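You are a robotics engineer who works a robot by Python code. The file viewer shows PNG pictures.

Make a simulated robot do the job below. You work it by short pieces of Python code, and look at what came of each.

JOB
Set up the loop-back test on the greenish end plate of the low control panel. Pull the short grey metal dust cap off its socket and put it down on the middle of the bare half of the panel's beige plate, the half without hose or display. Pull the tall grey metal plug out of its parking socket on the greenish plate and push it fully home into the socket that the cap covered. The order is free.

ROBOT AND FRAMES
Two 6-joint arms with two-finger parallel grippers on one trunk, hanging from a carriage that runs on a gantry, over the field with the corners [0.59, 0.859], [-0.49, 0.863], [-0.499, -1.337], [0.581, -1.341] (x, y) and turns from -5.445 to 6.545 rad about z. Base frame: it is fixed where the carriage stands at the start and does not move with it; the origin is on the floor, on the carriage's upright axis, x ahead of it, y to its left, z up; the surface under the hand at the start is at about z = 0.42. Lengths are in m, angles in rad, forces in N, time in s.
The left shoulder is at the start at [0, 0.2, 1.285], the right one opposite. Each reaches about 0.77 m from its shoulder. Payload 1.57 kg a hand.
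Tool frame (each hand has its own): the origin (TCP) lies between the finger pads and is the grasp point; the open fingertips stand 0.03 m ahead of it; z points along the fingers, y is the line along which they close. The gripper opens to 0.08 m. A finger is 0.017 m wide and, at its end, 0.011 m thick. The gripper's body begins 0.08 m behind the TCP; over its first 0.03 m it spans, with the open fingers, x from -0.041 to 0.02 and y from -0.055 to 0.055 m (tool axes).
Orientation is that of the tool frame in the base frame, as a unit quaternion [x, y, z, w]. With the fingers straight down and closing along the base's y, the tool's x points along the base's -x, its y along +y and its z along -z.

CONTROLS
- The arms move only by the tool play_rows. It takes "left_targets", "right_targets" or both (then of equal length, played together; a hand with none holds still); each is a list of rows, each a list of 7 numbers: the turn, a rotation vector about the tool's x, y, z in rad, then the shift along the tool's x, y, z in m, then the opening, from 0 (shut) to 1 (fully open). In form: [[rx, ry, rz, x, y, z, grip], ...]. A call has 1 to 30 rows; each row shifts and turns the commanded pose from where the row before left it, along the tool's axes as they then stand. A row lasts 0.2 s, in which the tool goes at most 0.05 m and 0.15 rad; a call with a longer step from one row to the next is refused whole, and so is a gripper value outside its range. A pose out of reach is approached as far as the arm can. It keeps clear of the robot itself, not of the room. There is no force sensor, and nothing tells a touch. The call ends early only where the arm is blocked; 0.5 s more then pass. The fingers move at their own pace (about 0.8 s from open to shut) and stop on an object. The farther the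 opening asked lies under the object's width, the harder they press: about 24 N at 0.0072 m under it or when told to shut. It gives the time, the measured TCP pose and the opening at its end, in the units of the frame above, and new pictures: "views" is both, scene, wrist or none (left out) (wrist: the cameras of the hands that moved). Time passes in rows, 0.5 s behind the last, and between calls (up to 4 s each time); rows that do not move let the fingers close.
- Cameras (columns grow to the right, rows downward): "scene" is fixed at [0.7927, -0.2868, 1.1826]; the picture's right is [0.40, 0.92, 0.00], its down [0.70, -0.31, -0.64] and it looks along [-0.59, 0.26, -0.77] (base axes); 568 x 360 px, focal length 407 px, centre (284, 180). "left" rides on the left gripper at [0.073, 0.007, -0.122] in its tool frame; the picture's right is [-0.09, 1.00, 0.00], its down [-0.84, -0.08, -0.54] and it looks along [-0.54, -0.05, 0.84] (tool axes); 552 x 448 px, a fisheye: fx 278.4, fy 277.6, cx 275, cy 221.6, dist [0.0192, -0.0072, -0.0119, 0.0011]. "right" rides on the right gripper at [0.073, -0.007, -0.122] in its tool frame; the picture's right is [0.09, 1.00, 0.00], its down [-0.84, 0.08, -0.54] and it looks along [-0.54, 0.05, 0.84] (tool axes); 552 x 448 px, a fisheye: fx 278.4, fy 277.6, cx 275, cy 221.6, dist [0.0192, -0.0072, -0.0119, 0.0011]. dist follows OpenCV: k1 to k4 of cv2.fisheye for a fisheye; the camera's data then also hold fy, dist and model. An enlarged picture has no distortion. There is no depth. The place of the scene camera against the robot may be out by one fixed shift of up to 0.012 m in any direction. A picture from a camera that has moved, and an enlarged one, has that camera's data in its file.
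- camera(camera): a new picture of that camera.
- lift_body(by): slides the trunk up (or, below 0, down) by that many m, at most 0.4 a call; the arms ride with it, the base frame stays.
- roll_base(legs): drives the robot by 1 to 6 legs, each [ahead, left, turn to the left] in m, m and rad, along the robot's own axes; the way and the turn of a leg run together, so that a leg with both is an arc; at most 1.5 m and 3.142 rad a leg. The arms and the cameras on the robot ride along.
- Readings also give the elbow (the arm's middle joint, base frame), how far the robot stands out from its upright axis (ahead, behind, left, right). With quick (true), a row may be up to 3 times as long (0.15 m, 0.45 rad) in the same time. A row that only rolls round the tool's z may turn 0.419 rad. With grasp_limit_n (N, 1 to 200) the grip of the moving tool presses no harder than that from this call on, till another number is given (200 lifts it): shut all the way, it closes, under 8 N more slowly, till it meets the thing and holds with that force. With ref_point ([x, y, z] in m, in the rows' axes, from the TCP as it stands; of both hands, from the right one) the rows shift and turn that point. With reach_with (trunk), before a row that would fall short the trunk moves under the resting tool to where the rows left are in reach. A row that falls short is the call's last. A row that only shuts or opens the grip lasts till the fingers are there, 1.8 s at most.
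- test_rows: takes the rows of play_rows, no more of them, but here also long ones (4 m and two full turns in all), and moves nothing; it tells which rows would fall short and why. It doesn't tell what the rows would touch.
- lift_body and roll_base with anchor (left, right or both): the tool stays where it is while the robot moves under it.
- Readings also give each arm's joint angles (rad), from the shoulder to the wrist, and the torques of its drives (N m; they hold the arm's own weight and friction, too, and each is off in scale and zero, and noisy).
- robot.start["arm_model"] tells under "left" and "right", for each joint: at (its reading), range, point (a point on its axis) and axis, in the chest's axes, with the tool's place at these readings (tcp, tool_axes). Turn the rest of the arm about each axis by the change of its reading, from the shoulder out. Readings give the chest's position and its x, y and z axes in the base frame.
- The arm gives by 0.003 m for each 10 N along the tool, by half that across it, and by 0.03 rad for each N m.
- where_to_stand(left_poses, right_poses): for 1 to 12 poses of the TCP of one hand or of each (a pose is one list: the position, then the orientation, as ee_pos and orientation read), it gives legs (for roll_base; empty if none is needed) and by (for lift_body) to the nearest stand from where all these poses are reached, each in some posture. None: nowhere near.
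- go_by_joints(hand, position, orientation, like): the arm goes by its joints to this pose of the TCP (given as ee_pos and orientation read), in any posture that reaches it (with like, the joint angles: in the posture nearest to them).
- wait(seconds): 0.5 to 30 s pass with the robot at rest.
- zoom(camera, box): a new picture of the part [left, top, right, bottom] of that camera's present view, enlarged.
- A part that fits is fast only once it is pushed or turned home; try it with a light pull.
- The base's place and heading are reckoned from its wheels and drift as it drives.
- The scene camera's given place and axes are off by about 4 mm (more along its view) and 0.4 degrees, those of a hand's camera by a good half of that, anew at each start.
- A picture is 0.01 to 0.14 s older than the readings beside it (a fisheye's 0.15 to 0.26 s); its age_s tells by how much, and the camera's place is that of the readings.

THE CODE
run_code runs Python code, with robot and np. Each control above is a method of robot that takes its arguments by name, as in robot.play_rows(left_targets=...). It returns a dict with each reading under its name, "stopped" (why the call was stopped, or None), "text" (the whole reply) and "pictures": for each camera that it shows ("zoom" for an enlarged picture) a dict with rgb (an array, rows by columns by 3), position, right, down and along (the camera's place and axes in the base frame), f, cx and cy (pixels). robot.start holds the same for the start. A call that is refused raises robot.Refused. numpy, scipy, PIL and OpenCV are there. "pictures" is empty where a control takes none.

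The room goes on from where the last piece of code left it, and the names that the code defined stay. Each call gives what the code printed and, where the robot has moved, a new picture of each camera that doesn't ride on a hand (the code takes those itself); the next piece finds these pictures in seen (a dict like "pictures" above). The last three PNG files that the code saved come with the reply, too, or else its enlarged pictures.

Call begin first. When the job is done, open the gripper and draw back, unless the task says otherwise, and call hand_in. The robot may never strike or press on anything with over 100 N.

Request:
begin()

```text
The code runs in /workdir/runs/start0.
t: 0.0
left_ee_pos: [0.32, 0.1988, 0.6269]
left_orientation: [0.0, 1.0, 0.0, 0.0]
left_width: 0.0799
left_joint angles: [0.0, 0.426, 0.0, 0.483, 0.0, -0.909, 0.0]
left_joint torques: [-1.05, 8.61, 0.14, 2.08, -0.01, 0.09, 0.05]
left_elbow: [0.1573, 0.2011, 1.0244]
right_ee_pos: [0.307, -0.1362, 0.6276]
right_orientation: [-0.001, 1.0, 0.0, 0.001]
right_width: 0.0799
right_joint angles: [-0.202, 0.368, 0.0, 0.592, 0.0, -0.96, 0.202]
right_joint torques: [0.25, 8.03, 0.17, 2.49, 0.0, -0.01, -0.05]
right_elbow: [0.1337, -0.1689, 1.0133]
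trunk travel left (down, up): [-0.605, 0.031]
robot x, y, heading: [-0.0015, 0.0006, 0.005]
stands out: [0.362, 0.094, 0.263, 0.274]
chest position: [0.0004, -0.0001, 1.2846]
chest axes: [[1.0, 0.0, 0.0], [0.0, 1.0, 0.0], [0.0, 0.0, 1.0]]
at 0 s; pictures: scene
```

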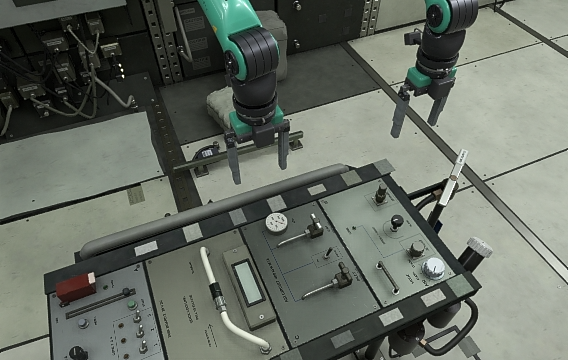

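```python
from PIL import Image
import json
def save(p,name):
    Image.fromarray(np.asarray(p['rgb']).astype(np.uint8)).save(name)
print(robot.start.keys())
print(robot.start['arm_model'])
z=robot.zoom(camera='scene',box=[320,160,480,320]); save(z['pictures']['zoom'],'z1.png')
print({k:v for k,v in z['pictures']['zoom'].items() if k!='rgb'}, z['pictures']['zoom']['rgb'].shape)
l=robot.camera(camera='left'); save(l['pictures']['left'],'l.png')
r=robot.camera(camera='right'); save(r['pictures']['right'],'r.png')
print({k:v for k,v in l['pictures']['left'].items() if k!='rgb'})
print(l['text'])
```

```text
dict_keys(['stopped', 'text', 't', 'left_ee_pos', 'left_orientation', 'left_width', 'left_joint angles', 'left_joint torques', 'left_elbow', 'right_ee_pos', 'right_orientation', 'right_width', 'right_joint angles', 'right_joint torques', 'right_elbow', 'trunk travel left (down, up)', 'robot x, y, heading', 'stands out', 'chest position', 'chest axes', 'pictures', 'arm_model'])
{'left': {'at': [0.0, 0.42621, 0.0, 0.48258, 0.0, -0.90897, 0.0], 'range': [[-1.8675, 1.8675], [-1.15192, 2.16421], [0.0, 0.0], [0.03491, 2.56563], [-2.86234, 2.86234], [-0.95993, 2.00713], [-3.00197, 3.00197]], 'point': [[0.0, 0.1996, 0.0952], [0.0, 0.1996, 0.0], [0.0376, 0.1996, -0.0827], [0.1557, 0.1996, -0.262], [0.1945, 0.1996, -0.3346], [0.3206, 0.1996, -0.4328], [0.3206, 0.1996, -0.5028]], 'axis': [[0.0, 0.0, 1.0], [0.0, -1.0, 0.0], [0.0, 0.0, 0.0], [0.0, -1.0, 0.0], [-0.7888, 0.0, 0.6147], [0.0, -1.0, 0.0], [0.0001, 0.0, 1.0]], 'slides': [False, False, False, False, False, False, False], 'tcp': [0.3206, 0.1996, -0.6578], 'tool_axes': [[-1.0, 0.0, 0.0001], [0.0, 1.0, 0.0], [-0.0001, 0.0, -1.0]]}, 'right': {'at': [-0.20298, 0.36844, 0.0, 0.59167, -0.00017, -0.95993, 0.20281], 'range': [[-1.8675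, 1.8675], [-1.15192, 2.16421], [0.0, 0.0], [0.03491, 2.56563], [-2.86234, 2.86234], [-0.95993, 2.00713], [-3.00197, 3.00197]], 'point': [[0.0, -0.1996, 0.0952], [0.0, -0.1996, 0.0], [0.0321, -0.193, -0.0848], [0.1374, -0.1713, -0.2705], [0.179, -0.1627, -0.341], [0.3073, -0.1364, -0.4327], [0.3073, -0.1364, -0.5027]], 'axis': [[0.0, 0.0, -1.0], [0.2015, -0.9795, 0.0], [0.0, 0.0, 0.0], [0.2015, -0.9795, 0.0], [0.8024, 0.1651, -0.5735], [0.2016, -0.9795, 0.0001], [0.0001, 0.0, -1.0]], 'slides': [False, False, False, False, False, False, False], 'tcp': [0.3073, -0.1364, -0.6577], 'tool_axes': [[-1.0, -0.0001, -0.0001], [-0.0001, 1.0, 0.0], [0.0001, 0.0, -1.0]]}}
{'position': array([ 0.7927, -0.2868,  1.1826]), 'right': array([0.4008, 0.9162, 0.    ]), 'down': array([ 0.7012, -0.3067, -0.6436]), 'along': array([-0.5897,  0.2579, -0.7653]), 'f': 915.8, 'cx': 23.0, 'cy': 45.0, 'age_s': 0.032} (360, 568, 3)
{'position': array([0.2485, 0.2075, 0.7492]), 'right': array([ 0.0918,  0.9957, -0.0018]), 'down': array([ 0.8374, -0.0762,  0.5412]), 'along': array([ 0.5387, -0.0511, -0.8409]), 'f': 278.4, 'cx': 275.0, 'cy': 221.6, 'fy': 277.6, 'dist': array([ 0.0192, -0.0072, -0.0119,  0.0011]), 'model': 'fisheye', 'age_s': 0.229}
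taken
at 0 s; pictures: z1.png, l.png, r.png
```

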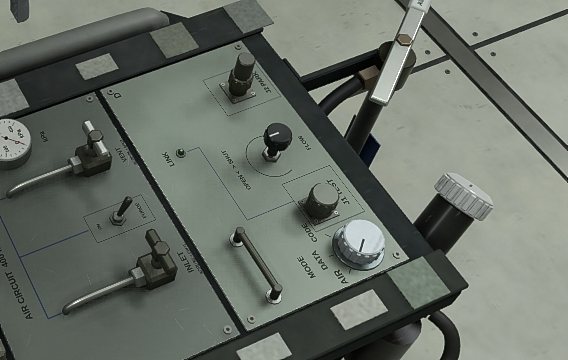

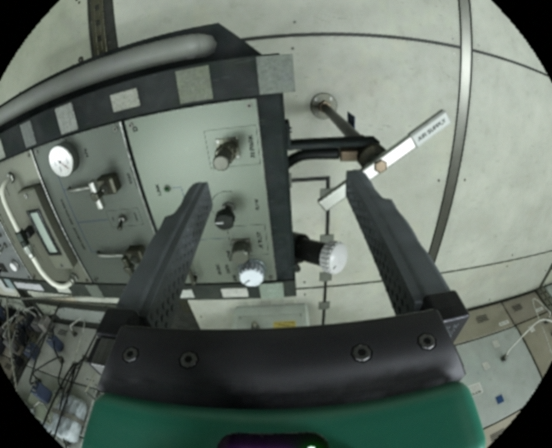

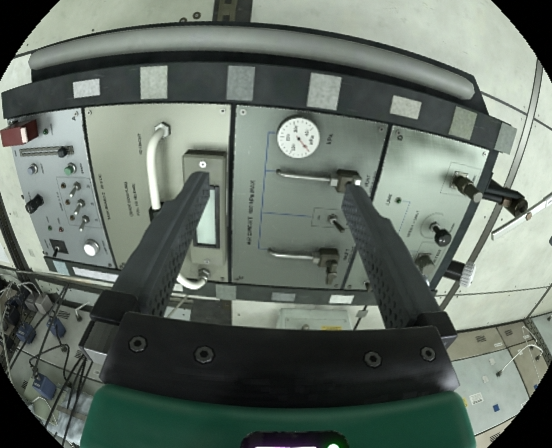

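```python
import cv2
from scipy.spatial.transform import Rotation as Rot
def ray(p,u,v):
    if p.get('model')=='fisheye':
        K=np.array([[p['f'],0,p['cx']],[0,p['fy'],p['cy']],[0,0,1.]])
        q=cv2.fisheye.undistortPoints(np.array([[[u,v]]],float),K,np.array(p['dist'],float))[0,0]
    else:
        q=[(u-p['cx'])/p['f'],(v-p['cy'])/p.get('fy',p['f'])]
    d=np.array(p['right'])*q[0]+np.array(p['down'])*q[1]+np.array(p['along'])
    return np.array(p['position']),d/np.linalg.norm(d)
def atz(p,u,v,z):
    o,d=ray(p,u,v); return o+d*(z-o[2])/d[2]
def proj(p,X):
    d=np.array(X)-p['position']; c=np.array([d@p['right'],d@p['down'],d@p['along']])
    if p.get('model')=='fisheye':
        K=np.array([[p['f'],0,p['cx']],[0,p['fy'],p['cy']],[0,0,1.]])
        return cv2.fisheye.distortPoints(np.array([[c[:2]/c[2]]]),K,np.array(p['dist'],float))[0,0]
    return np.array([p['cx']+p['f']*c[0]/c[2],p['cy']+p.get('fy',p['f'])*c[1]/c[2]])
def tri(obs):
    A=np.zeros((3,3));b=np.zeros(3);R=[]
    for p,u,v in obs:
        o,d=ray(p,u,v);M=np.eye(3)-np.outer(d,d);A+=M;b+=M@o;R.append((o,M))
    X=np.linalg.solve(A,b)
    return X,[round(float(np.linalg.norm(M@(X-o))),4) for o,M in R]
def zm(cam,box,name):
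    z=robot.zoom(camera=cam,box=box)['pictures']['zoom']; save(z,name); return z
zs1=z['pictures']['zoom']
zl1=zm('left',[170,110,310,300],'zl1.png')
zr1=zm('right',[60,80,260,310],'zr1.png')
zs2=zm('scene',[130,220,310,360],'zs2.png')
for q in (zl1,zr1,zs2): print({k:v for k,v in q.items() if k!='rgb'},q['rgb'].shape)
```

```text
{'position': array([0.2485, 0.2075, 0.7492]), 'right': array([ 0.0918,  0.9957, -0.0018]), 'down': array([ 0.8374, -0.0762,  0.5412]), 'along': array([ 0.5387, -0.0511, -0.8409]), 'f': 736.3, 'cx': 380.7, 'cy': 328.0, 'age_s': 0.229} (552, 552, 3)
{'position': array([ 0.236 , -0.1442,  0.7493]), 'right': array([-0.0934,  0.9956, -0.0018]), 'down': array([0.8363, 0.0794, 0.5425]), 'along': array([ 0.5402,  0.0492, -0.8401]), 'f': 482.9, 'cx': 554.3, 'cy': 350.3, 'age_s': 0.244} (552, 552, 3)
{'position': array([ 0.7927, -0.2868,  1.1826]), 'right': array([0.4008, 0.9162, 0.    ]), 'down': array([ 0.7012, -0.3067, -0.6436]), 'along': array([-0.5897,  0.2579, -0.7653]), 'f': 1046.7, 'cx': 448.6, 'cy': -102.9, 'age_s': 0.032} (360, 568, 3)
at 0 s; pictures: zl1.png, zr1.png, zs2.png
```

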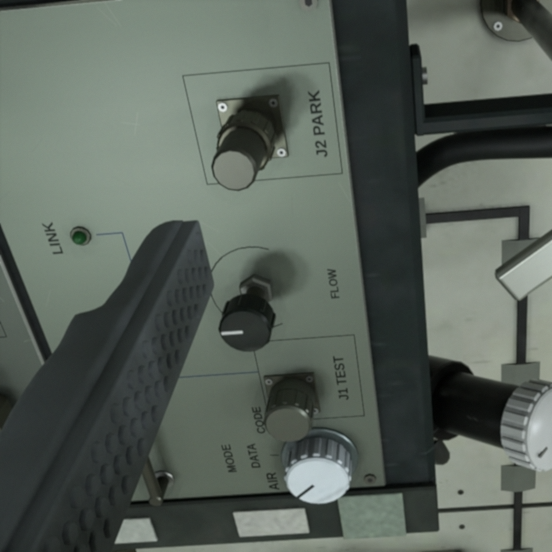

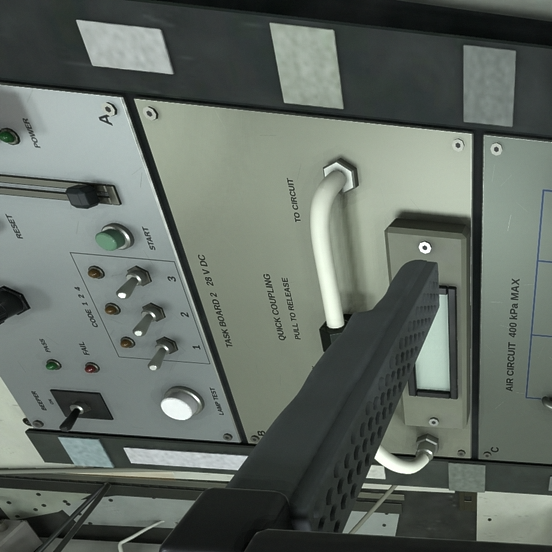

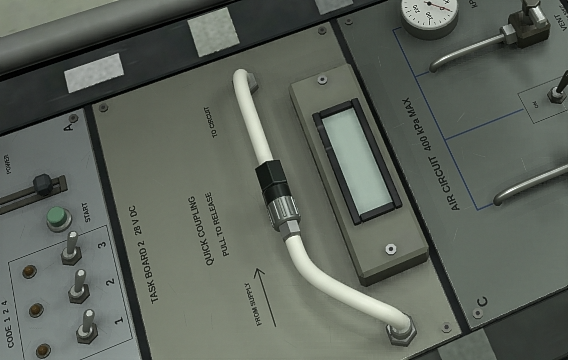

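```python
np.set_printoptions(precision=4,suppress=True)
for n,a,b in [('plugtop',(246,60),(233,169)),('captop',(324,194),(289,423)),('flow',(278,133),(247,330)),('led',(181,152),(79,237)),('scr1',(239,46),(308,2)),('scr2',(396,255),(370,478)),('knob',(361,242),(317,476))]:
    print(n,*tri([(zs1,*a),(zl1,*b)]))
for n,a,b in [('b1',(103,107),(150,113)),('b2',(323,30),(457,146)),('b3',(446,327),(456,453)),('A',(73,118),(110,108))]:
    print(n,*tri([(zs2,*a),(zr1,*b)]))
```

```text
plugtop [0.35   0.144  0.4734] [0.0054, 0.0054]
captop [0.5003 0.1387 0.448 ] [0.0047, 0.0047]
flow [0.4319 0.1311 0.4608] [0.0046, 0.0046]
led [0.3939 0.0515 0.4262] [0.0056, 0.0056]
scr1 [0.3001 0.1771 0.4253] [0.0058, 0.0058]
scr2 [0.5696 0.1751 0.4221] [0.0051, 0.0051]
knob [0.5507 0.1459 0.4368] [0.0048, 0.0048]
b1 [ 0.2983 -0.3796  0.4274] [0.0042, 0.0042]
b2 [ 0.3    -0.1947  0.4256] [0.0058, 0.0058]
b3 [ 0.5683 -0.1984  0.4247] [0.0072, 0.0072]
A [ 0.2979 -0.4036  0.4263] [0.004, 0.004]
at 0 s; pictures: none, as the robot has not moved
```

```python
Q=[0,1,0,0]
r_=robot.where_to_stand(left_poses=[[0.35,0.14,0.45]+Q,[0.35,0.14,0.53]+Q,[0.50,0.14,0.435]+Q,[0.50,0.14,0.53]+Q])
print(r_['text'])
r_=robot.where_to_stand(left_poses=[[0.435,-0.34,0.435]+Q,[0.435,-0.34,0.53]+Q])
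print(r_['text'])
am=robot.start['arm_model']
def fk(hand,q):
    m=am[hand];R=np.eye(3);t=np.zeros(3)
    for i in range(7):
        a=np.array(m['axis'][i],float)
        if np.linalg.norm(a)<.5: continue
        a/=np.linalg.norm(a);p=np.array(m['point'][i])
        Ri=Rot.from_rotvec(a*(q[i]-m['at'][i])).as_matrix()
        t=t+R@(p-Ri@p);R=R@Ri
    return R@np.array(m['tcp'])+t,R@np.array(m['tool_axes']).T
# workspace with the tool straight down
for j2 in np.arange(-0.4,1.0,0.15):
    s=''
    for tot in (0.3,0.6,0.8,0.95):
        j4=tot-j2
        if j4<0.05: continue
        p,R=fk('left',[0,j2,0,j4,0,-tot,0]); s+=' (%.3f,%.3f)'%(p[0],p[2])
    print(round(j2,2),s)
```

```text
legs: None
by: None
legs: [[0.45, -0.45, 0.0]]
by: -0.2
-0.4  (-0.050,-0.751) (0.018,-0.730) (0.058,-0.705) (0.085,-0.681)
-0.25  (-0.005,-0.761) (0.063,-0.740) (0.103,-0.714) (0.129,-0.691)
-0.1  (0.041,-0.764) (0.108,-0.743) (0.148,-0.717) (0.175,-0.694)
0.05  (0.086,-0.760) (0.154,-0.739) (0.194,-0.714) (0.220,-0.690)
0.2  (0.131,-0.750) (0.198,-0.728) (0.238,-0.703) (0.265,-0.679)
0.35  (0.241,-0.711) (0.281,-0.686) (0.307,-0.662)
0.5  (0.280,-0.688) (0.320,-0.663) (0.346,-0.639)
0.65  (0.355,-0.634) (0.382,-0.610)
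0.8  (0.412,-0.576)
0.95
at 0 s; pictures: scene
```

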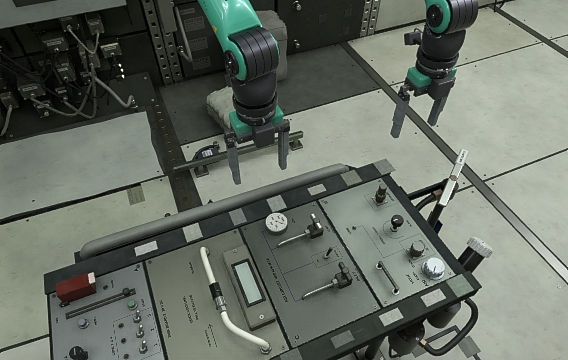

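```python
S0=robot.start['pictures']['scene']; L0=l['pictures']['left']; R0=r['pictures']['right']
print('lever pivot',*tri([(S0,453,178),(L0,381,166)]))
print('lever tip',*tri([(S0,464,150),(L0,445,115)]))
print('white knob',*tri([(S0,480,245),(L0,336,257)]))
print('rail end',*tri([(S0,345,166),(L0,210,43)]))
print('red guard',*tri([(S0,91,275),(R0,33,122)]))
state={}
def upd(res):
    for k,v in res.items():
        if k!='pictures': state[k]=v
    return res
upd(robot.start)
def pose(h): return np.array(state[h+'_ee_pos']),Rot.from_quat(state[h+'_orientation'])
DOWN=Rot.from_quat([0,1,0,0])
def ori(yaw=0,tilt=0):
    # yaw about base z; tilt>0: fingers point forward
    return Rot.from_euler('z',yaw)*Rot.from_euler('y',-tilt)*DOWN
grip={'left':1.0,'right':1.0}
def mkrows(p0,R0_,p1,R1,g,step=0.03,astep=0.1,n=None):
    dr=(R0_.inv()*R1).as_rotvec()
    if n is None: n=max(1,int(np.ceil(max(np.linalg.norm(p1-p0)/step,np.linalg.norm(dr)/astep))))
    rows=[];Rc=R0_
    for i in range(n):
        rows.append([*map(float,dr/n),*map(float,Rc.inv().apply((p1-p0)/n)),float(g)])
        Rc=Rc*Rot.from_rotvec(dr/n)
    return rows
def show(h=None):
    for hh in ([h] if h else ['left','right']):
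        p,R=pose(hh)
        print(hh,p,'rot vs down',(R*DOWN.inv()).as_rotvec(),'w',state[hh+'_width'],'q',np.round(state[hh+'_joint angles'],2))
    print(' chest',state['chest position'],'base',state['robot x, y, heading'],'stopped',state['stopped'])
def move(h,p=None,R=None,g=None,step=0.03,astep=0.1,test=False,d=None,**kw):
    p0,R0_=pose(h)
    p1=p0 if p is None else np.array(p,float)
    if d is not None: p1=p0+np.array(d,float)
    R1=R0_ if R is None else R
    if g is not None and not test: grip[h]=g
    rows=mkrows(p0,R0_,p1,R1,grip[h],step,astep)
    if test:
        t=robot.test_rows(**{h+'_targets':rows}); print(t['text']); return t
    for i in range(0,len(rows),30):
        res=upd(robot.play_rows(**{h+'_targets':rows[i:i+30]},**kw))
        if res['stopped']: break
    show(h); return res
move('left',[0.15,0.2,0.59],DOWN,test=True)
move('right',[0.15,-0.2,0.59],DOWN,test=True)
```

```text
lever pivot [0.3781 0.3293 0.4429] [0.0041, 0.0041]
lever tip [0.3123 0.4172 0.4388] [0.0049, 0.0049]
white knob [0.5405 0.2815 0.4165] [0.0047, 0.0047]
rail end [0.2155 0.1352 0.409 ] [0.0008, 0.0008]
red guard [ 0.2965 -0.4861  0.4431] [0.0015, 0.0015]
left hand would fall short: row 1, 2, 3, 4 (row 1: joint 5 at its end (1 is at the shoulder); short by 0.01 m and 0.0 rad; another posture of the arm reaches the last pose; with reach_with the robot looks for a place from which the rows are in reach)
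right hand would fall short: row 1, 2, 3, 4 (row 1: joint 5 at its end (1 is at the shoulder); short by 0.02 m and 0.0 rad; another posture of the arm reaches the last pose; with reach_with the robot looks for a place from which the rows are in reach)
at 0 s; pictures: scene
```

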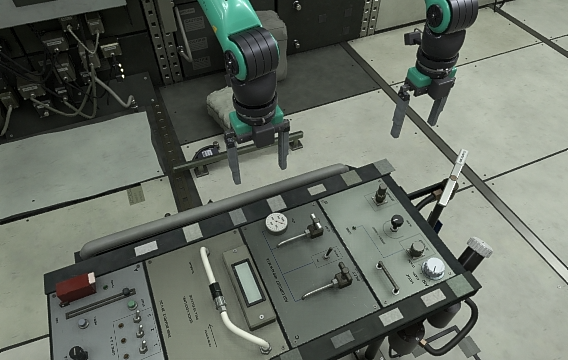

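```python
for h,y in (('left',0.2),('right',-0.17)):
    move(h,[0.27,y if h=='left' else -0.15,0.595],DOWN)
    move(h,[0.15,y if h=='left' else -0.2,0.572],DOWN)
```

```text
left [0.2711 0.2003 0.5961] rot vs down [0. 0. 0.] w 0.0799 q [ 0.    0.31  0.    0.51  0.   -0.81 -0.  ]
 chest [0.0004, -0.0001, 1.2846] base [-0.0015, 0.0006, 0.005] stopped None
left [0.15   0.1994 0.5699] rot vs down [0. 0. 0.] w 0.0799 q [ 0.   -0.11  0.    0.93  0.   -0.82  0.  ]
 chest [0.0004, -0.0001, 1.2846] base [-0.0015, 0.0006, 0.005] stopped None
right [ 0.2696 -0.15    0.5949] rot vs down [ 0.    -0.002  0.002] w 0.0799 q [-0.18  0.35  0.    0.42  0.   -0.77  0.18]
 chest [0.0004, -0.0001, 1.2846] base [-0.0015, 0.0006, 0.005] stopped None
right [ 0.1507 -0.1994  0.5733] rot vs down [ 0.002 -0.002  0.002] w 0.0799 q [ 0.   -0.12  0.    0.95  0.   -0.83 -0.  ]
 chest [0.0004, -0.0001, 1.2846] base [-0.0015, 0.0006, 0.005] stopped None
at 5 s; pictures: scene
```

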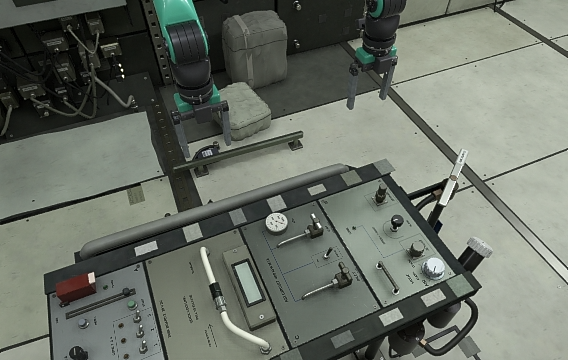

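```python
res=upd(robot.roll_base(legs=[[0.31,0.045,0.0]])); show()
move('left',[0.44,0.14,0.572],DOWN)
def cam(c,name=None):
    p=robot.camera(camera=c)['pictures'][c]
    if name: save(p,name)
    return p
L1=cam('left','l.png')
```

```text
left [0.4562 0.245  0.5718] rot vs down [0.    0.    0.002] w 0.0799 q [ 0.   -0.11  0.    0.93  0.   -0.82 -0.  ]
right [ 0.4568 -0.1555  0.5733] rot vs down [ 0.    -0.002  0.004] w 0.0799 q [ 0.   -0.11  0.    0.95  0.   -0.83  0.  ]
 chest [0.306, 0.0445, 1.2861] base [0.306, 0.0462, 0.0] stopped None
left [0.4391 0.1402 0.5711] rot vs down [ 0.004 -0.002  0.002] w 0.0799 q [-0.67 -0.04  0.    0.86 -0.   -0.82  0.68]
 chest [0.3065, 0.0446, 1.2861] base [0.3065, 0.0463, 0.0] stopped None
at 9 s; pictures: scene, l.png
```

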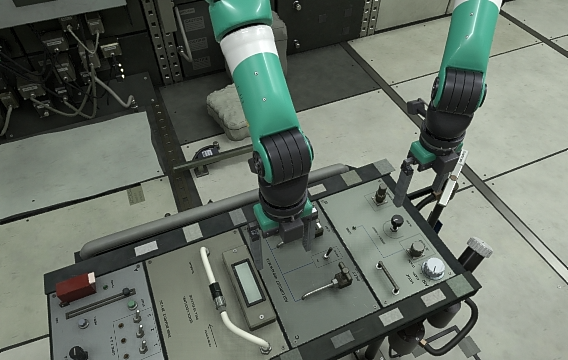

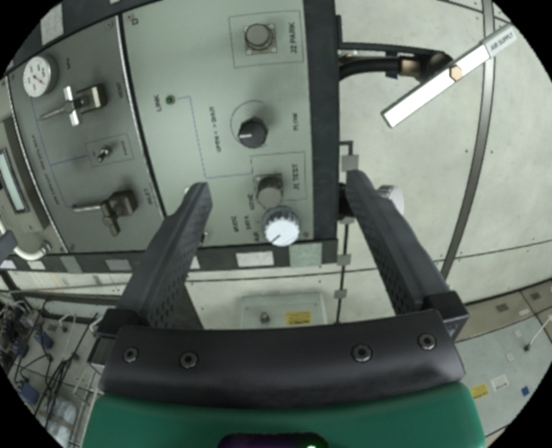

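```python
def zat(c,X,half,name):
    p=cam(c); u,v=proj(p,X)
    H,W=p['rgb'].shape[:2]
    hw=half; hh=half if c!='scene' else half*360/568
    box=[max(0,u-hw),max(0,v-hh),min(W,u+hw),min(H,v+hh)]
    return zm(c,[int(round(b)) for b in box],name)
za=zm('left',[220,0,300,80],'za.png')
zb=zm('left',[230,150,310,230],'zb.png')
zc=zm('scene',[350,175,445,235],'zc.png')
for q in (za,zb,zc): print({k:v for k,v in q.items() if k!='rgb'},q['rgb'].shape)
```

```text
{'position': array([0.3662, 0.1465, 0.693 ]), 'right': array([0.0907, 0.9959, 0.0029]), 'down': array([ 0.8367, -0.0779,  0.5422]), 'along': array([ 0.5401, -0.0467, -0.8403]), 'f': 1156.3, 'cx': 357.5, 'cy': 1196.0, 'age_s': 0.236} (552, 552, 3)
{'position': array([0.3662, 0.1465, 0.693 ]), 'right': array([0.0907, 0.9959, 0.0029]), 'down': array([ 0.8367, -0.0779,  0.5422]), 'along': array([ 0.5401, -0.0467, -0.8403]), 'f': 1864.6, 'cx': 310.6, 'cy': 495.3, 'age_s': 0.236} (552, 552, 3)
{'position': array([ 0.7927, -0.2868,  1.1826]), 'right': array([0.4008, 0.9162, 0.    ]), 'down': array([ 0.7012, -0.3067, -0.6436]), 'along': array([-0.5897,  0.2579, -0.7653]), 'f': 2433.6, 'cx': -394.6, 'cy': 30.5, 'age_s': 0.039} (360, 568, 3)
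at 9 s; pictures: za.png, zb.png, zc.png
```

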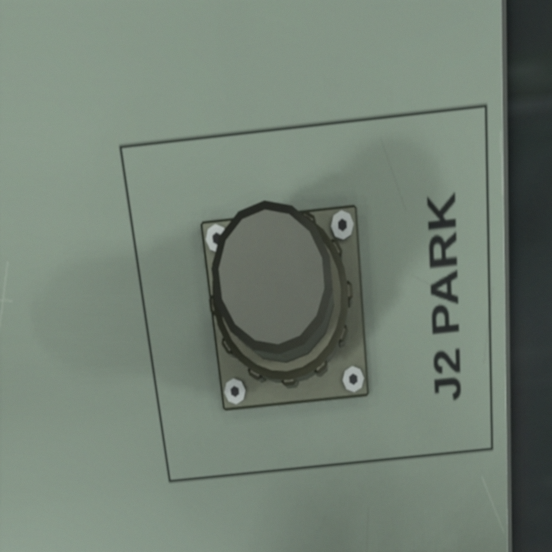

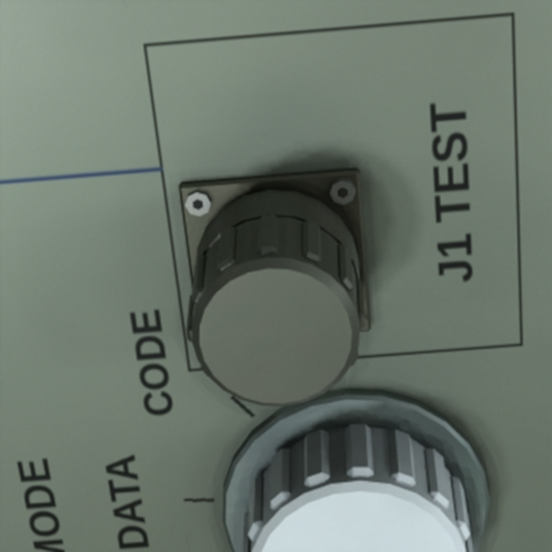

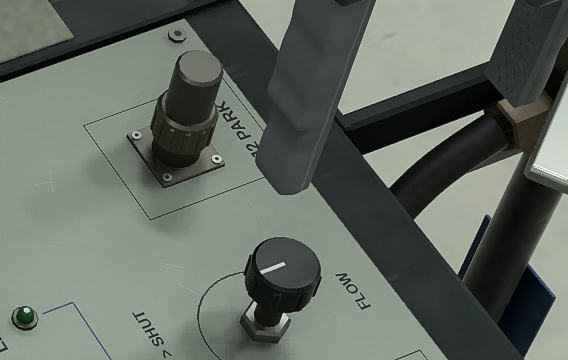

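```python
PL=np.array([0.35,0.144,0.445]); CP=np.array([0.50,0.139,0.435])
move('left',[0.53,0.14,0.575],DOWN)
zb2=zat('left',CP,40,'zb2.png')
move('left',[0.44,0.14,0.572],DOWN)
move('left',[0.33,0.13,0.56],DOWN)
za2=zat('left',PL,40,'za2.png')
zb3=zat('left',CP,35,'zb3.png')
```

```text
left [0.5233 0.1396 0.5744] rot vs down [-0.002  0.     0.002] w 0.0799 q [-0.45  0.39  0.    0.16  0.   -0.55  0.45]
 chest [0.3065, 0.0446, 1.2858] base [0.3065, 0.0463, 0.0] stopped None
left [0.4402 0.1416 0.573 ] rot vs down [-0.004  0.002 -0.006] w 0.0799 q [-0.66 -0.05  0.    0.88  0.   -0.83  0.64]
 chest [0.3065, 0.0446, 1.2861] base [0.3065, 0.0463, 0.0] stopped None
left [0.3289 0.1288 0.5599] rot vs down [ 0.    -0.004  0.   ] w 0.0799 q [-1.38 -0.16  0.    0.9  -0.   -0.74  1.38]
 chest [0.3065, 0.0446, 1.2861] base [0.3065, 0.0463, 0.0] stopped None
at 13 s; pictures: scene, zb2.png, za2.png, zb3.png
```

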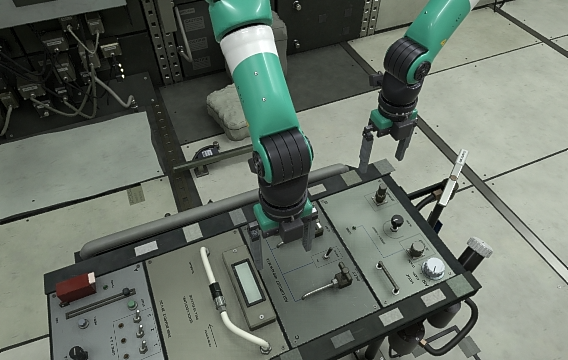

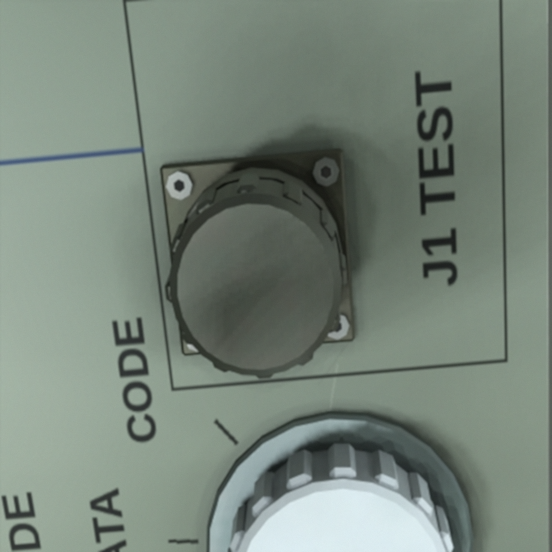

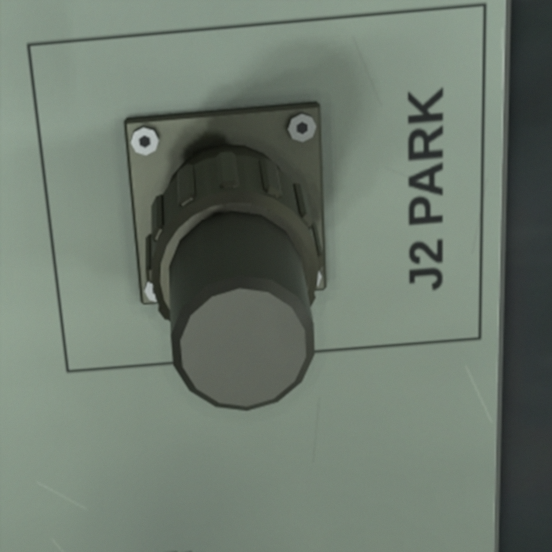

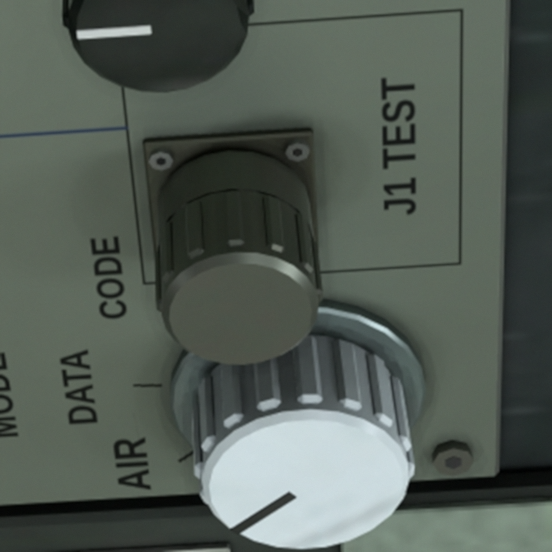

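```python
print('cap top',*tri([(zb,279,336),(zb2,256,287),(zb3,241,314)]))
print('J1 scr a',*tri([(zb,198,204),(zb2,179,185),(zb3,161,161)]))
print('J1 scr b',*tri([(zb,343,192),(zb2,326,171),(zb3,297,152)]))
print('J1 box',*tri([(zb,522,344),(zb2,507,360),(zb3,461,263)]))
print('plug top',*tri([(za,271,277),(za2,243,349)]))
print('J2 scr b',*tri([(za,342,225),(za2,302,127)]))
print('J2 scr a',*tri([(za,217,238),(za2,145,141)]))
print('J2 box',*tri([(za,492,449),(za2,480,338)]))
print('J2 box',*tri([(za,120,146),(za2,28,44)]))
move('right',[0.43,-0.06,0.56],ori(np.pi/2,0.5),test=True)
move('right',[0.43,-0.06,0.58],ori(np.pi/2,0.7),test=True)
```

```text
cap top [0.496  0.1334 0.4481] [0.0028, 0.003, 0.0004]
J1 scr a [0.4846 0.122  0.4239] [0.0032, 0.0032, 0.0004]
J1 scr b [0.4847 0.1446 0.424 ] [0.0031, 0.0032, 0.0005]
J1 box [0.516  0.1718 0.4205] [0.0031, 0.0033, 0.0004]
plug top [0.3439 0.1378 0.4795] [0.0013, 0.0013]
J2 scr b [0.3329 0.1489 0.4307] [0.0013, 0.0013]
J2 scr a [0.3327 0.1269 0.4311] [0.0014, 0.0014]
J2 box [0.3683 0.1744 0.4269] [0.0012, 0.0012]
J2 box [0.3188 0.1121 0.4285] [0.0014, 0.0014]
every row is in reach
right hand would fall short: row 17 (row 17: the arm is stretched; short by 0.005 m and 0.087 rad; the last pose is in reach with the trunk moved by -0.05 m; with reach_with the robot looks for a place from which the rows are in reach)
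at 13 s; pictures: scene
```

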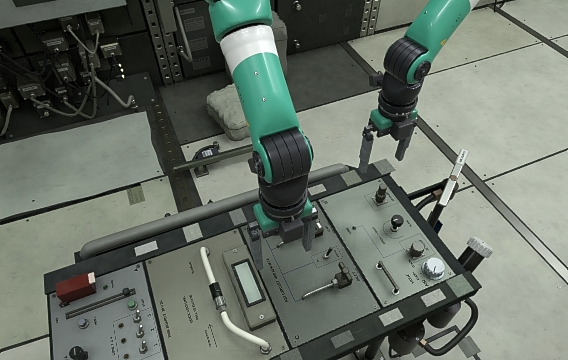

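```python
for h in ('left','right'):
    p,R=fk(h,state[h+'_joint angles']); print(h,p+np.array(state['chest position']),(Rot.from_matrix(R)*DOWN.inv()).as_rotvec(),pose(h)[0])
yawR=1.1
pR=np.array([0.306+0.13*np.cos(yawR),-0.155+0.13*np.sin(yawR),0.665])
move('right',[0.45,-0.155,0.60],ori(0,0.6),test=True)
t=robot.test_rows(right_targets=mkrows(*pose('right'),np.array([0.45,-0.155,0.60]),ori(0,0.6),1,n=1)+mkrows(np.array([0.45,-0.155,0.60]),ori(0,0.6),np.array([0.44,-0.155,0.665]),ori(0,0.7),1,n=1)+mkrows(np.array([0.44,-0.155,0.665]),ori(0,0.7),pR,ori(yawR,0.7),1,n=1)); print(t['text'])
```

```text
left [0.3293 0.1289 0.5604] [ 0.0025 -0.003  -0.0017] [0.3289 0.1288 0.5599]
right [ 0.4576 -0.155   0.5738] [ 0.0001 -0.0009 -0.0002] [ 0.4575 -0.1544  0.5721]
every row is in reach
every row is in reach
at 13 s; pictures: scene
```

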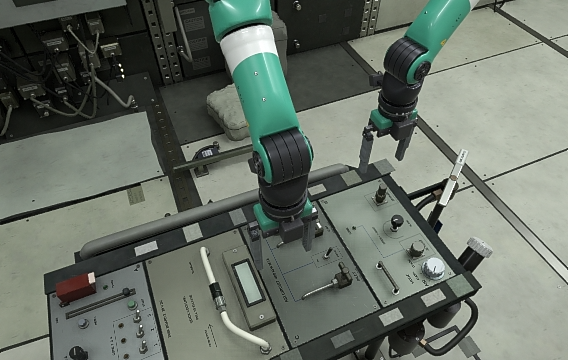

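```python
def path(h,wps,test=False,step=0.03,astep=0.12,**kw):
    p0,R0_=pose(h);rows=[]
    for p1,R1 in wps:
        p1=np.array(p1,float)
        rows+=mkrows(p0,R0_,p1,R1,grip[h],step,astep);p0,R0_=p1,R1
    if test:
        print(len(rows)); t=robot.test_rows(**{h+'_targets':rows[:30]}); print(t['text']); return t
    for i in range(0,len(rows),30):
        res=upd(robot.play_rows(**{h+'_targets':rows[i:i+30]},**kw))
        if res['stopped']: break
    show(h); return res
wp=[([0.49,-0.155,0.60],ori(0,0.5)),([0.50,-0.14,0.66],ori(0.3,0.65)),([0.42,-0.06,0.66],ori(1.45,0.6))]
t=path('right',wp,test=True)
if 'every row' in t['text']:
    path('right',wp)
    R1_=cam('right','r.png')
```

```text
18
right hand would fall short: row 13, 14, 15, 16, 17, 18 (row 13: joint 5 at its end (1 is at the shoulder); short by 0.011 m and 0.122 rad; another posture of the arm reaches the last pose; with reach_with the robot looks for a place from which the rows are in reach)
at 13 s; pictures: scene
```

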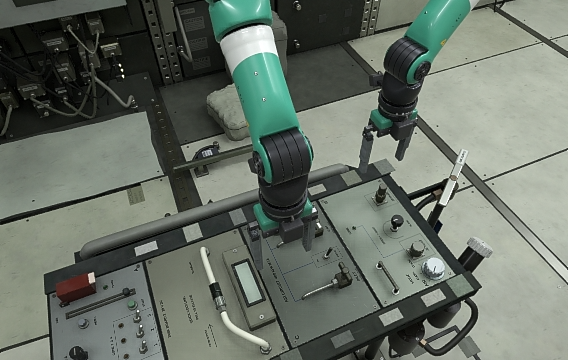

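```python
ch=np.array(state['chest position'])
for q in ([-1.1,-0.55,0,1.5,0,-0.35,0],[-1.1,-0.5,0,1.55,0,-0.55,0],[-1.1,-0.55,0,1.6,0,-0.55,0],[-0.9,-0.5,0,1.6,0,-0.6,0]):
    p,R=fk('right',q);print(q,p+ch,R[:,2],p+ch+R@np.array([0.073,-0.007,-0.122]))
```

```text
[-1.1, -0.55, 0, 1.5, 0, -0.35, 0] [ 0.3832 -0.0044  0.6607] [ 0.256   0.5032 -0.8254] [ 0.3308 -0.1226  0.7202]
[-1.1, -0.5, 0, 1.55, 0, -0.55, 0] [0.3878 0.0048 0.6608] [ 0.2174  0.4272 -0.8776] [ 0.3385 -0.1076  0.7329]
[-1.1, -0.55, 0, 1.6, 0, -0.55, 0] [ 0.3815 -0.0076  0.667 ] [ 0.2174  0.4272 -0.8776] [ 0.3322 -0.12    0.739 ]
[-0.9, -0.5, 0, 1.6, 0, -0.6, 0] [ 0.4223 -0.009   0.6704] [ 0.2979  0.3755 -0.8776] [ 0.3516 -0.1094  0.7424]
at 13 s; pictures: none, as the robot has not moved
```

```python
p,R=fk('right',[-0.95,-0.52,0,1.55,0,-0.48,0]);p=p+ch;RR=Rot.from_matrix(R);print(p)
wp=[([0.49,-0.155,0.60],ori(0,0.45)),([0.50,-0.15,0.655],ori(0.03,0.55)),([0.478,-0.07,0.662],ori(0.47,0.55)),(p,RR)]
t=path('right',wp,test=True)
if 'every row' in t['text']:
    path('right',wp)
    R1_=cam('right','r.png')
    zr2=zat('right',PL,35,'zr2.png');zr3=zat('right',CP,35,'zr3.png')
```

```text
[ 0.4115 -0.0082  0.6651]
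14
every row is in reach
right [ 0.4131 -0.0098  0.6643] rot vs down [ 0.2627 -0.5044  0.9205] w 0.0799 q [-0.93 -0.52  0.    1.56  0.02 -0.49 -0.04]
 chest [0.3065, 0.0446, 1.2861] base [0.3065, 0.0463, 0.0] stopped None
at 17 s; pictures: scene, r.png, zr2.png, zr3.png
```

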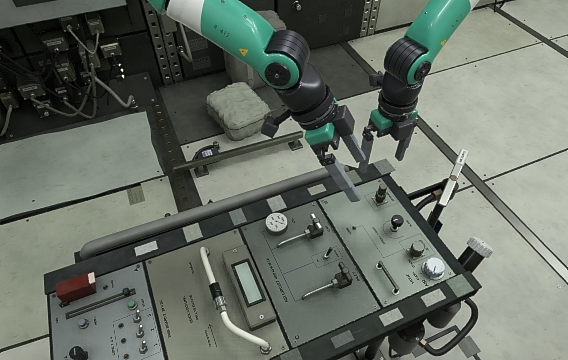

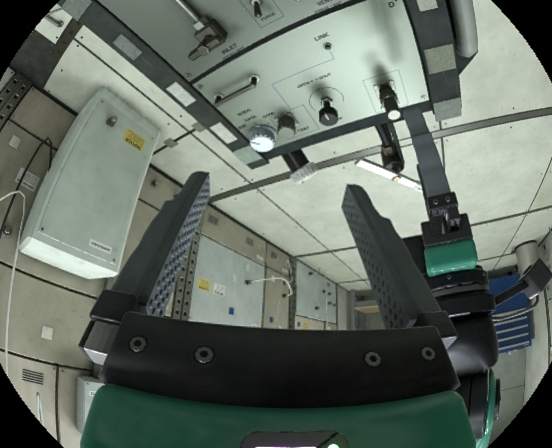

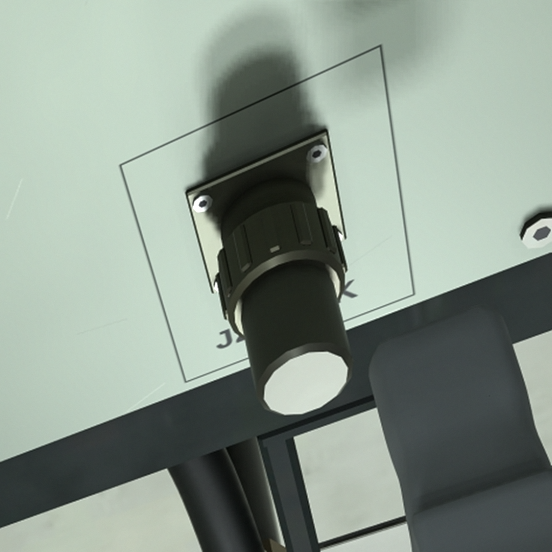

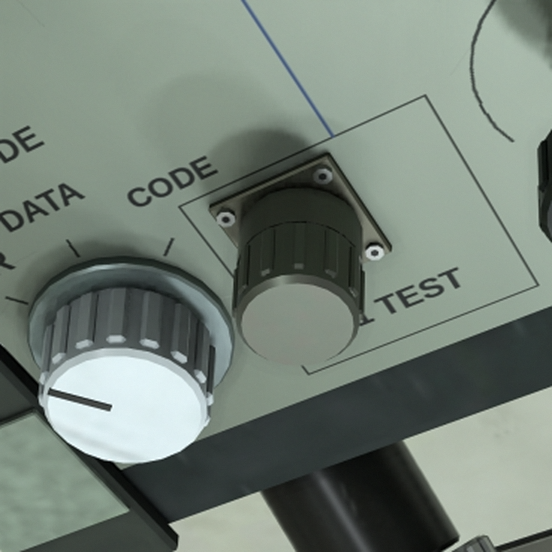

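```python
print('cap top',*tri([(zb,279,336),(zb2,256,287),(zb3,241,314),(zr3,300,324)]))
print('J1 scr a',*tri([(zb,198,204),(zb2,179,185),(zb3,161,161),(zr3,323,176)]))
print('J1 scr b',*tri([(zb,343,192),(zb2,326,171),(zb3,297,152),(zr3,374,252)]))
print('J1 box',*tri([(zb,522,344),(zb2,507,360),(zb3,461,263),(zr3,309,373)]))
print('plug top',*tri([(za,271,277),(za2,243,349),(zr2,306,383)]))
print('J2 scr a',*tri([(za,217,238),(za2,145,141),(zr2,318,154)]))
print('J2 scr c',*tri([(za,235,391),(zr2,202,203)]))
print('J2 box',*tri([(za,492,449),(za2,480,338),(zr2,185,381)]))
print('J2 box',*tri([(za,120,146),(za2,28,44),(zr2,381,45)]))
# heights along the axis, from the right camera alone with the plate at z=0.424
def axis_h(p,base,u,v):
    o,d=ray(p,u,v); t=((base[:2]-o[:2])@d[:2])/(d[:2]@d[:2]); return o+d*t
a=atz(zr2,318,154,0.4265);c=atz(zr2,202,203,0.4265);print(a,c,np.linalg.norm(a-c))
base2=(a+c)/2+np.array([0,np.linalg.norm(a-c)/2,0]);print(base2,axis_h(zr2,base2,306,383))
a=atz(zr3,323,176,0.4265);c=atz(zr3,226,218,0.4265);b=atz(zr3,374,252,0.4265);print(a,b,c)
base1=(b+c)/2;print(base1,axis_h(zr3,base1,300,324))
```

```text
cap top [0.4933 0.1339 0.4517] [0.0029, 0.0036, 0.0008, 0.0023]
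J1 scr a [0.4823 0.1226 0.4276] [0.0033, 0.0037, 0.0006, 0.0021]
J1 scr b [0.4825 0.1449 0.4275] [0.0032, 0.0037, 0.0007, 0.0021]
J1 box [0.5129 0.1717 0.4248] [0.0032, 0.0039, 0.0009, 0.0023]
plug top [0.3434 0.1376 0.4788] [0.0013, 0.0015, 0.0012]
J2 scr a [0.3322 0.1267 0.4303] [0.0014, 0.0016, 0.0011]
J2 scr c [0.3543 0.1255 0.4309] [0.0008, 0.0008]
J2 box [0.3676 0.1742 0.4273] [0.0014, 0.0013, 0.0012]
J2 box [0.3183 0.1118 0.427 ] [0.0014, 0.0017, 0.001]
[0.331  0.1294 0.4265] [0.3536 0.129  0.4265] 0.0226949559424088
[0.3423 0.1406 0.4265] [0.3422 0.1406 0.4754]
[0.481  0.1245 0.4265] [0.4811 0.1467 0.4265] [0.5033 0.1243 0.4265]
[0.4922 0.1355 0.4265] [0.4917 0.1358 0.4506]
at 17 s; pictures: none, as the robot has not moved
```

```python
move('left',[0.45,0.149,0.565],DOWN)
upd(robot.roll_base(legs=[[0.04,-0.015,0.0]])); show()
move('left',[0.493,0.134,0.560],DOWN)
upd(robot.lift_body(by=-0.06)); show()
L2=cam('left','l.png')
CP=np.array([0.493,0.134,0.44]);PL=np.array([0.343,0.138,0.45])
zb4=zat('left',CP,45,'zb4.png');zr4=zat('right',CP+[0,0,0.015],55,'zr4.png')
```

```text
left [0.4513 0.1492 0.5642] rot vs down [0.    0.002 0.002] w 0.0799 q [-0.58  0.01  0.    0.75  0.   -0.76  0.58]
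 chest [0.3065, 0.0446, 1.2861] base [0.3065, 0.0463, 0.0] stopped None
left [0.4907 0.134  0.5643] rot vs down [ 0.006  0.004 -0.002] w 0.0799 q [-0.58  0.01  0.    0.75 -0.   -0.77  0.58]
right [ 0.4516 -0.0245  0.6664] rot vs down [ 0.2606 -0.5044  0.9205] w 0.0799 q [-0.93 -0.52  0.    1.56  0.03 -0.49 -0.04]
 chest [0.3458, 0.0288, 1.2857] base [0.3445, 0.0241, 0.001] stopped None
left [0.4922 0.1353 0.5599] rot vs down [ 0.002 -0.004  0.   ] w 0.0799 q [-0.58  0.03  0.    0.7  -0.   -0.73  0.58]
 chest [0.3457, 0.0288, 1.2857] base [0.3445, 0.0241, 0.001] stopped None
left [0.4941 0.1349 0.4999] rot vs down [ 0.002 -0.004  0.   ] w 0.0799 q [-0.58  0.03  0.    0.69 -0.   -0.72  0.58]
right [ 0.4531 -0.0245  0.6061] rot vs down [ 0.2606 -0.5044  0.9205] w 0.0799 q [-0.93 -0.52  0.    1.56  0.03 -0.49 -0.04]
 chest [0.3474, 0.0304, 1.2256] base [0.3445, 0.0241, 0.001] stopped None
at 21 s; pictures: scene, l.png, zb4.png, zr4.png
```

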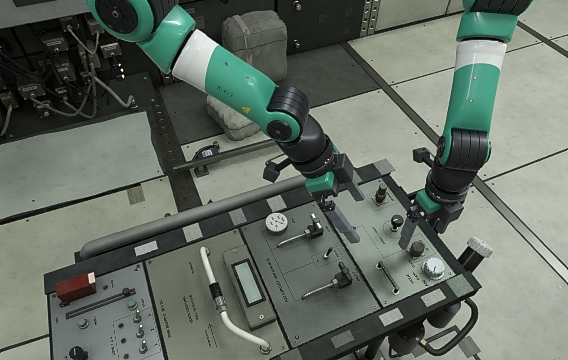

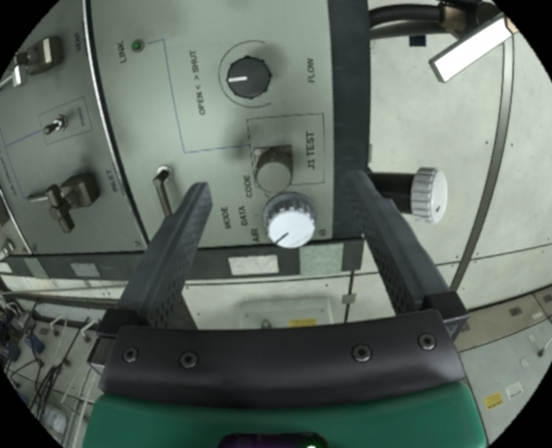

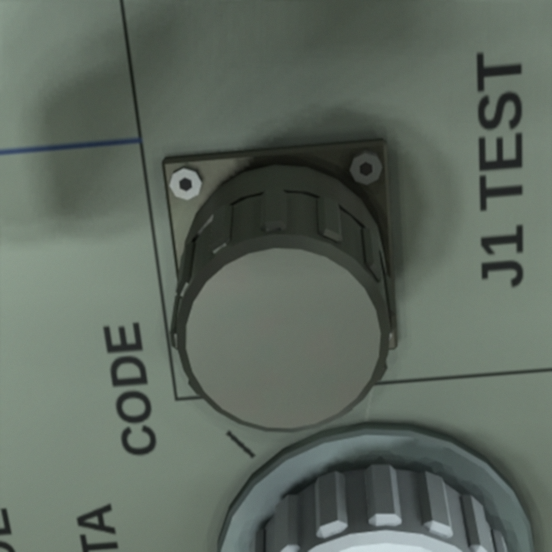

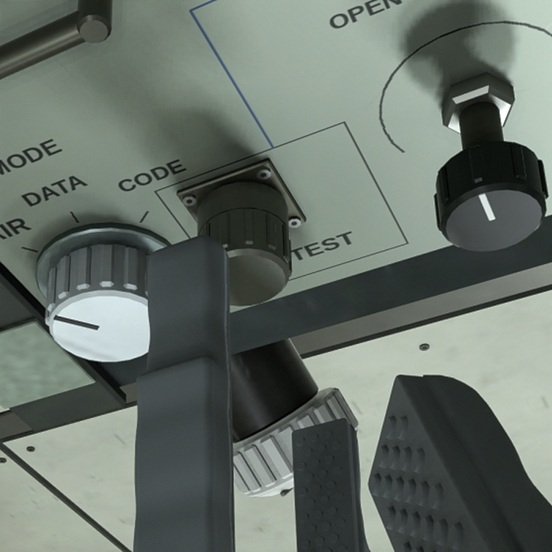

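```python
p,R=pose('left')
for zt in (0.449,0.451,0.453): print('cap top',atz(zb4,283,338,zt),R.inv().apply(atz(zb4,283,338,zt)-p))
for zt in (0.4265,0.428):
    a=atz(zb4,185,184,zt);b=atz(zb4,366,168,zt);print(a,b,np.linalg.norm(a-b))
print('dia',np.linalg.norm(atz(zb4,177,345,0.45)-atz(zb4,390,335,0.45)))
print(tri([(zb4,185,184),(zr4,264,173)]),tri([(zb4,366,168),(zr4,294,223)]))
zf=zm('left',[180,150,380,230],'zf.png')
for s in (-1,1):
    for x in (-0.0085,0.0085): print(s,x,proj(zf,p+R.apply([x,s*0.04,0.03])))
print(zf['rgb'].shape)
```

```text
cap top [0.496  0.1346 0.449 ] [-0.0017 -0.0004  0.0509]
cap top [0.4951 0.1347 0.451 ] [-0.0009 -0.0003  0.0489]
cap top [0.4943 0.1348 0.453 ] [ 0.     -0.0002  0.0469]
[0.4844 0.1236 0.4265] [0.4845 0.1459 0.4265] 0.022325798571857042
[0.4839 0.1237 0.428 ] [0.484  0.1459 0.428 ] 0.022153620176701333
dia 0.024405277652585967
(array([0.4857, 0.1233, 0.4233]), [0.0002, 0.0002]) (array([0.4858, 0.146 , 0.4236]), [0.0004, 0.0004])
-1 -0.0085 [ 97.3128 323.9238]
-1 0.0085 [ 81.3438 259.4726]
1 -0.0085 [431.2112 296.6171]
1 0.0085 [433.8887 228.9981]
(552, 552, 3)
at 21 s; pictures: zf.png
```

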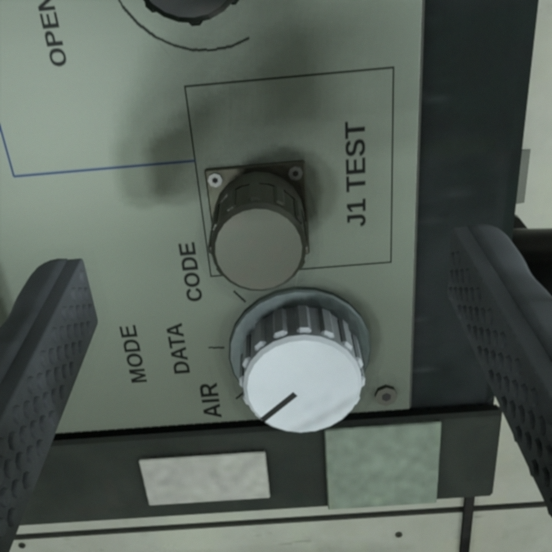

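```python
def rel(h,d=(0,0,0),rot=(0,0,0),g=None,n=None,step=0.02,**kw):
    # d in base axes, rot: rotation vector in base axes; pure increments of the commanded pose
    p0,R0_=pose(h)
    if g is not None: grip[h]=g
    rows=mkrows(p0,R0_,p0+np.array(d,float),Rot.from_rotvec(rot)*R0_,grip[h],step,0.08,n)
    res=upd(robot.play_rows(**{h+'_targets':rows},**kw)); show(h); return res
rel('left',g=0.55)
zf=zm('left',[215,130,335,250],'zf.png')
p,R=pose('left');w=state['left_width']
for s in (-1,1):
    for x in (-0.0085,0.0085): print(s,x,proj(zf,p+R.apply([x,s*w/2,0.03])))
```

```text
left [0.4941 0.1348 0.4999] rot vs down [ 0.002 -0.004  0.   ] w 0.044 q [-0.58  0.03  0.    0.69 -0.   -0.72  0.58]
 chest [0.3473, 0.0304, 1.2258] base [0.3445, 0.0241, 0.001] stopped None
-1 -0.0085 [123.5698 346.0453]
-1 0.0085 [103.3664 235.8575]
1 -0.0085 [434.1647 320.6734]
1 0.0085 [431.3062 207.5406]
at 22 s; pictures: scene, zf.png
```

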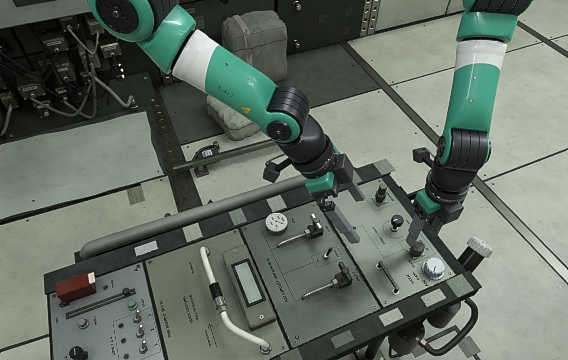

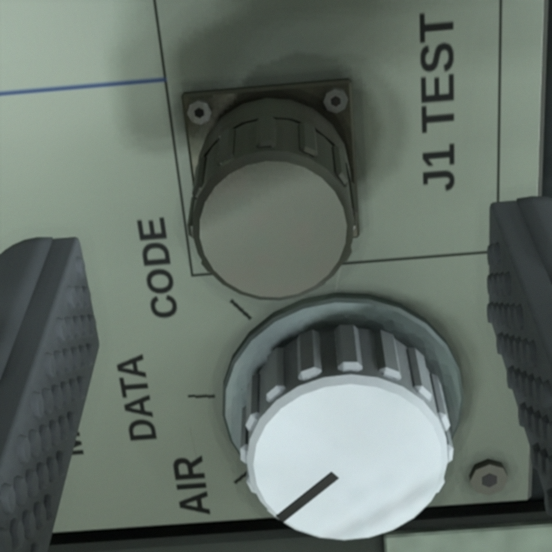

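```python
upd(robot.wait(seconds=1.0));show('left')
zf=zm('left',[215,130,335,250],'zf.png')
p,R=pose('left');w=state['left_width']
for s in (-1,1):
    for x in (-0.0085,0.0085): print(s,x,proj(zf,p+R.apply([x,s*w/2,0.03])))
```

```text
left [0.4941 0.1348 0.4999] rot vs down [ 0.002 -0.004  0.   ] w 0.044 q [-0.58  0.03  0.    0.69 -0.   -0.72  0.58]
 chest [0.3473, 0.0304, 1.2258] base [0.3445, 0.0241, 0.001] stopped None
-1 -0.0085 [123.4915 346.3883]
-1 0.0085 [103.2707 236.1567]
1 -0.0085 [434.2504 321.0074]
1 0.0085 [431.3968 207.8277]
at 23 s; pictures: scene, zf.png
```

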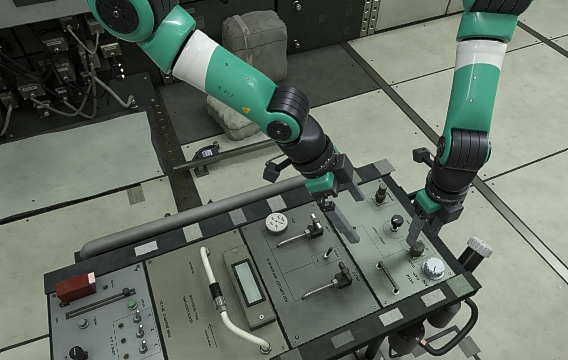

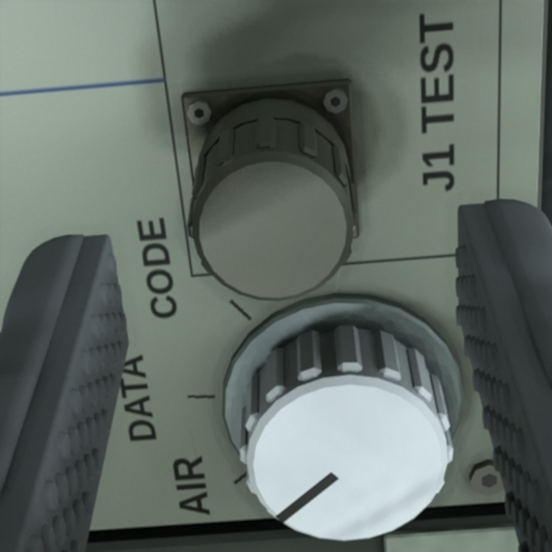

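```python
rel('left',d=[0.001,-0.0025,-0.007])
upd(robot.lift_body(by=-0.022)); upd(robot.wait(seconds=0.5)); show()
zf=zm('left',[215,130,335,250],'zf.png')
zr4=zat('right',CP+[0,0,0.005],45,'zr4.png')
p,R=pose('left')
for s in (-1,1):
    for x in (-0.0085,0.0085): print(s,x,proj(zf,p+R.apply([x,s*w/2,0.03])),proj(zr4,p+R.apply([x,s*w/2,0.03])))
```

```text
left [0.4943 0.1324 0.4941] rot vs down [ 0.002 -0.004  0.   ] w 0.044 q [-0.59  0.1   0.    0.54 -0.01 -0.64  0.59]
 chest [0.3473, 0.0304, 1.2258] base [0.3445, 0.0241, 0.001] stopped None
left [0.494  0.1331 0.4714] rot vs down [ 0.002 -0.004  0.   ] w 0.044 q [-0.59  0.1   0.    0.54 -0.   -0.64  0.59]
right [ 0.4527 -0.0249  0.584 ] rot vs down [ 0.2606 -0.5044  0.9205] w 0.0799 q [-0.92 -0.52  0.    1.56  0.04 -0.49 -0.05]
 chest [0.3459, 0.0289, 1.2037] base [0.3445, 0.0241, 0.001] stopped None
-1 -0.0085 [135.5006 342.5865] [176.825  229.6419]
-1 0.0085 [115.8467 232.3871] [252.5679 204.6784]
1 -0.0085 [445.8549 317.0169] [261.8708 336.1478]
1 0.0085 [443.5286 203.8301] [332.4438 315.9826]
at 25 s; pictures: scene, zf.png, zr4.png
```

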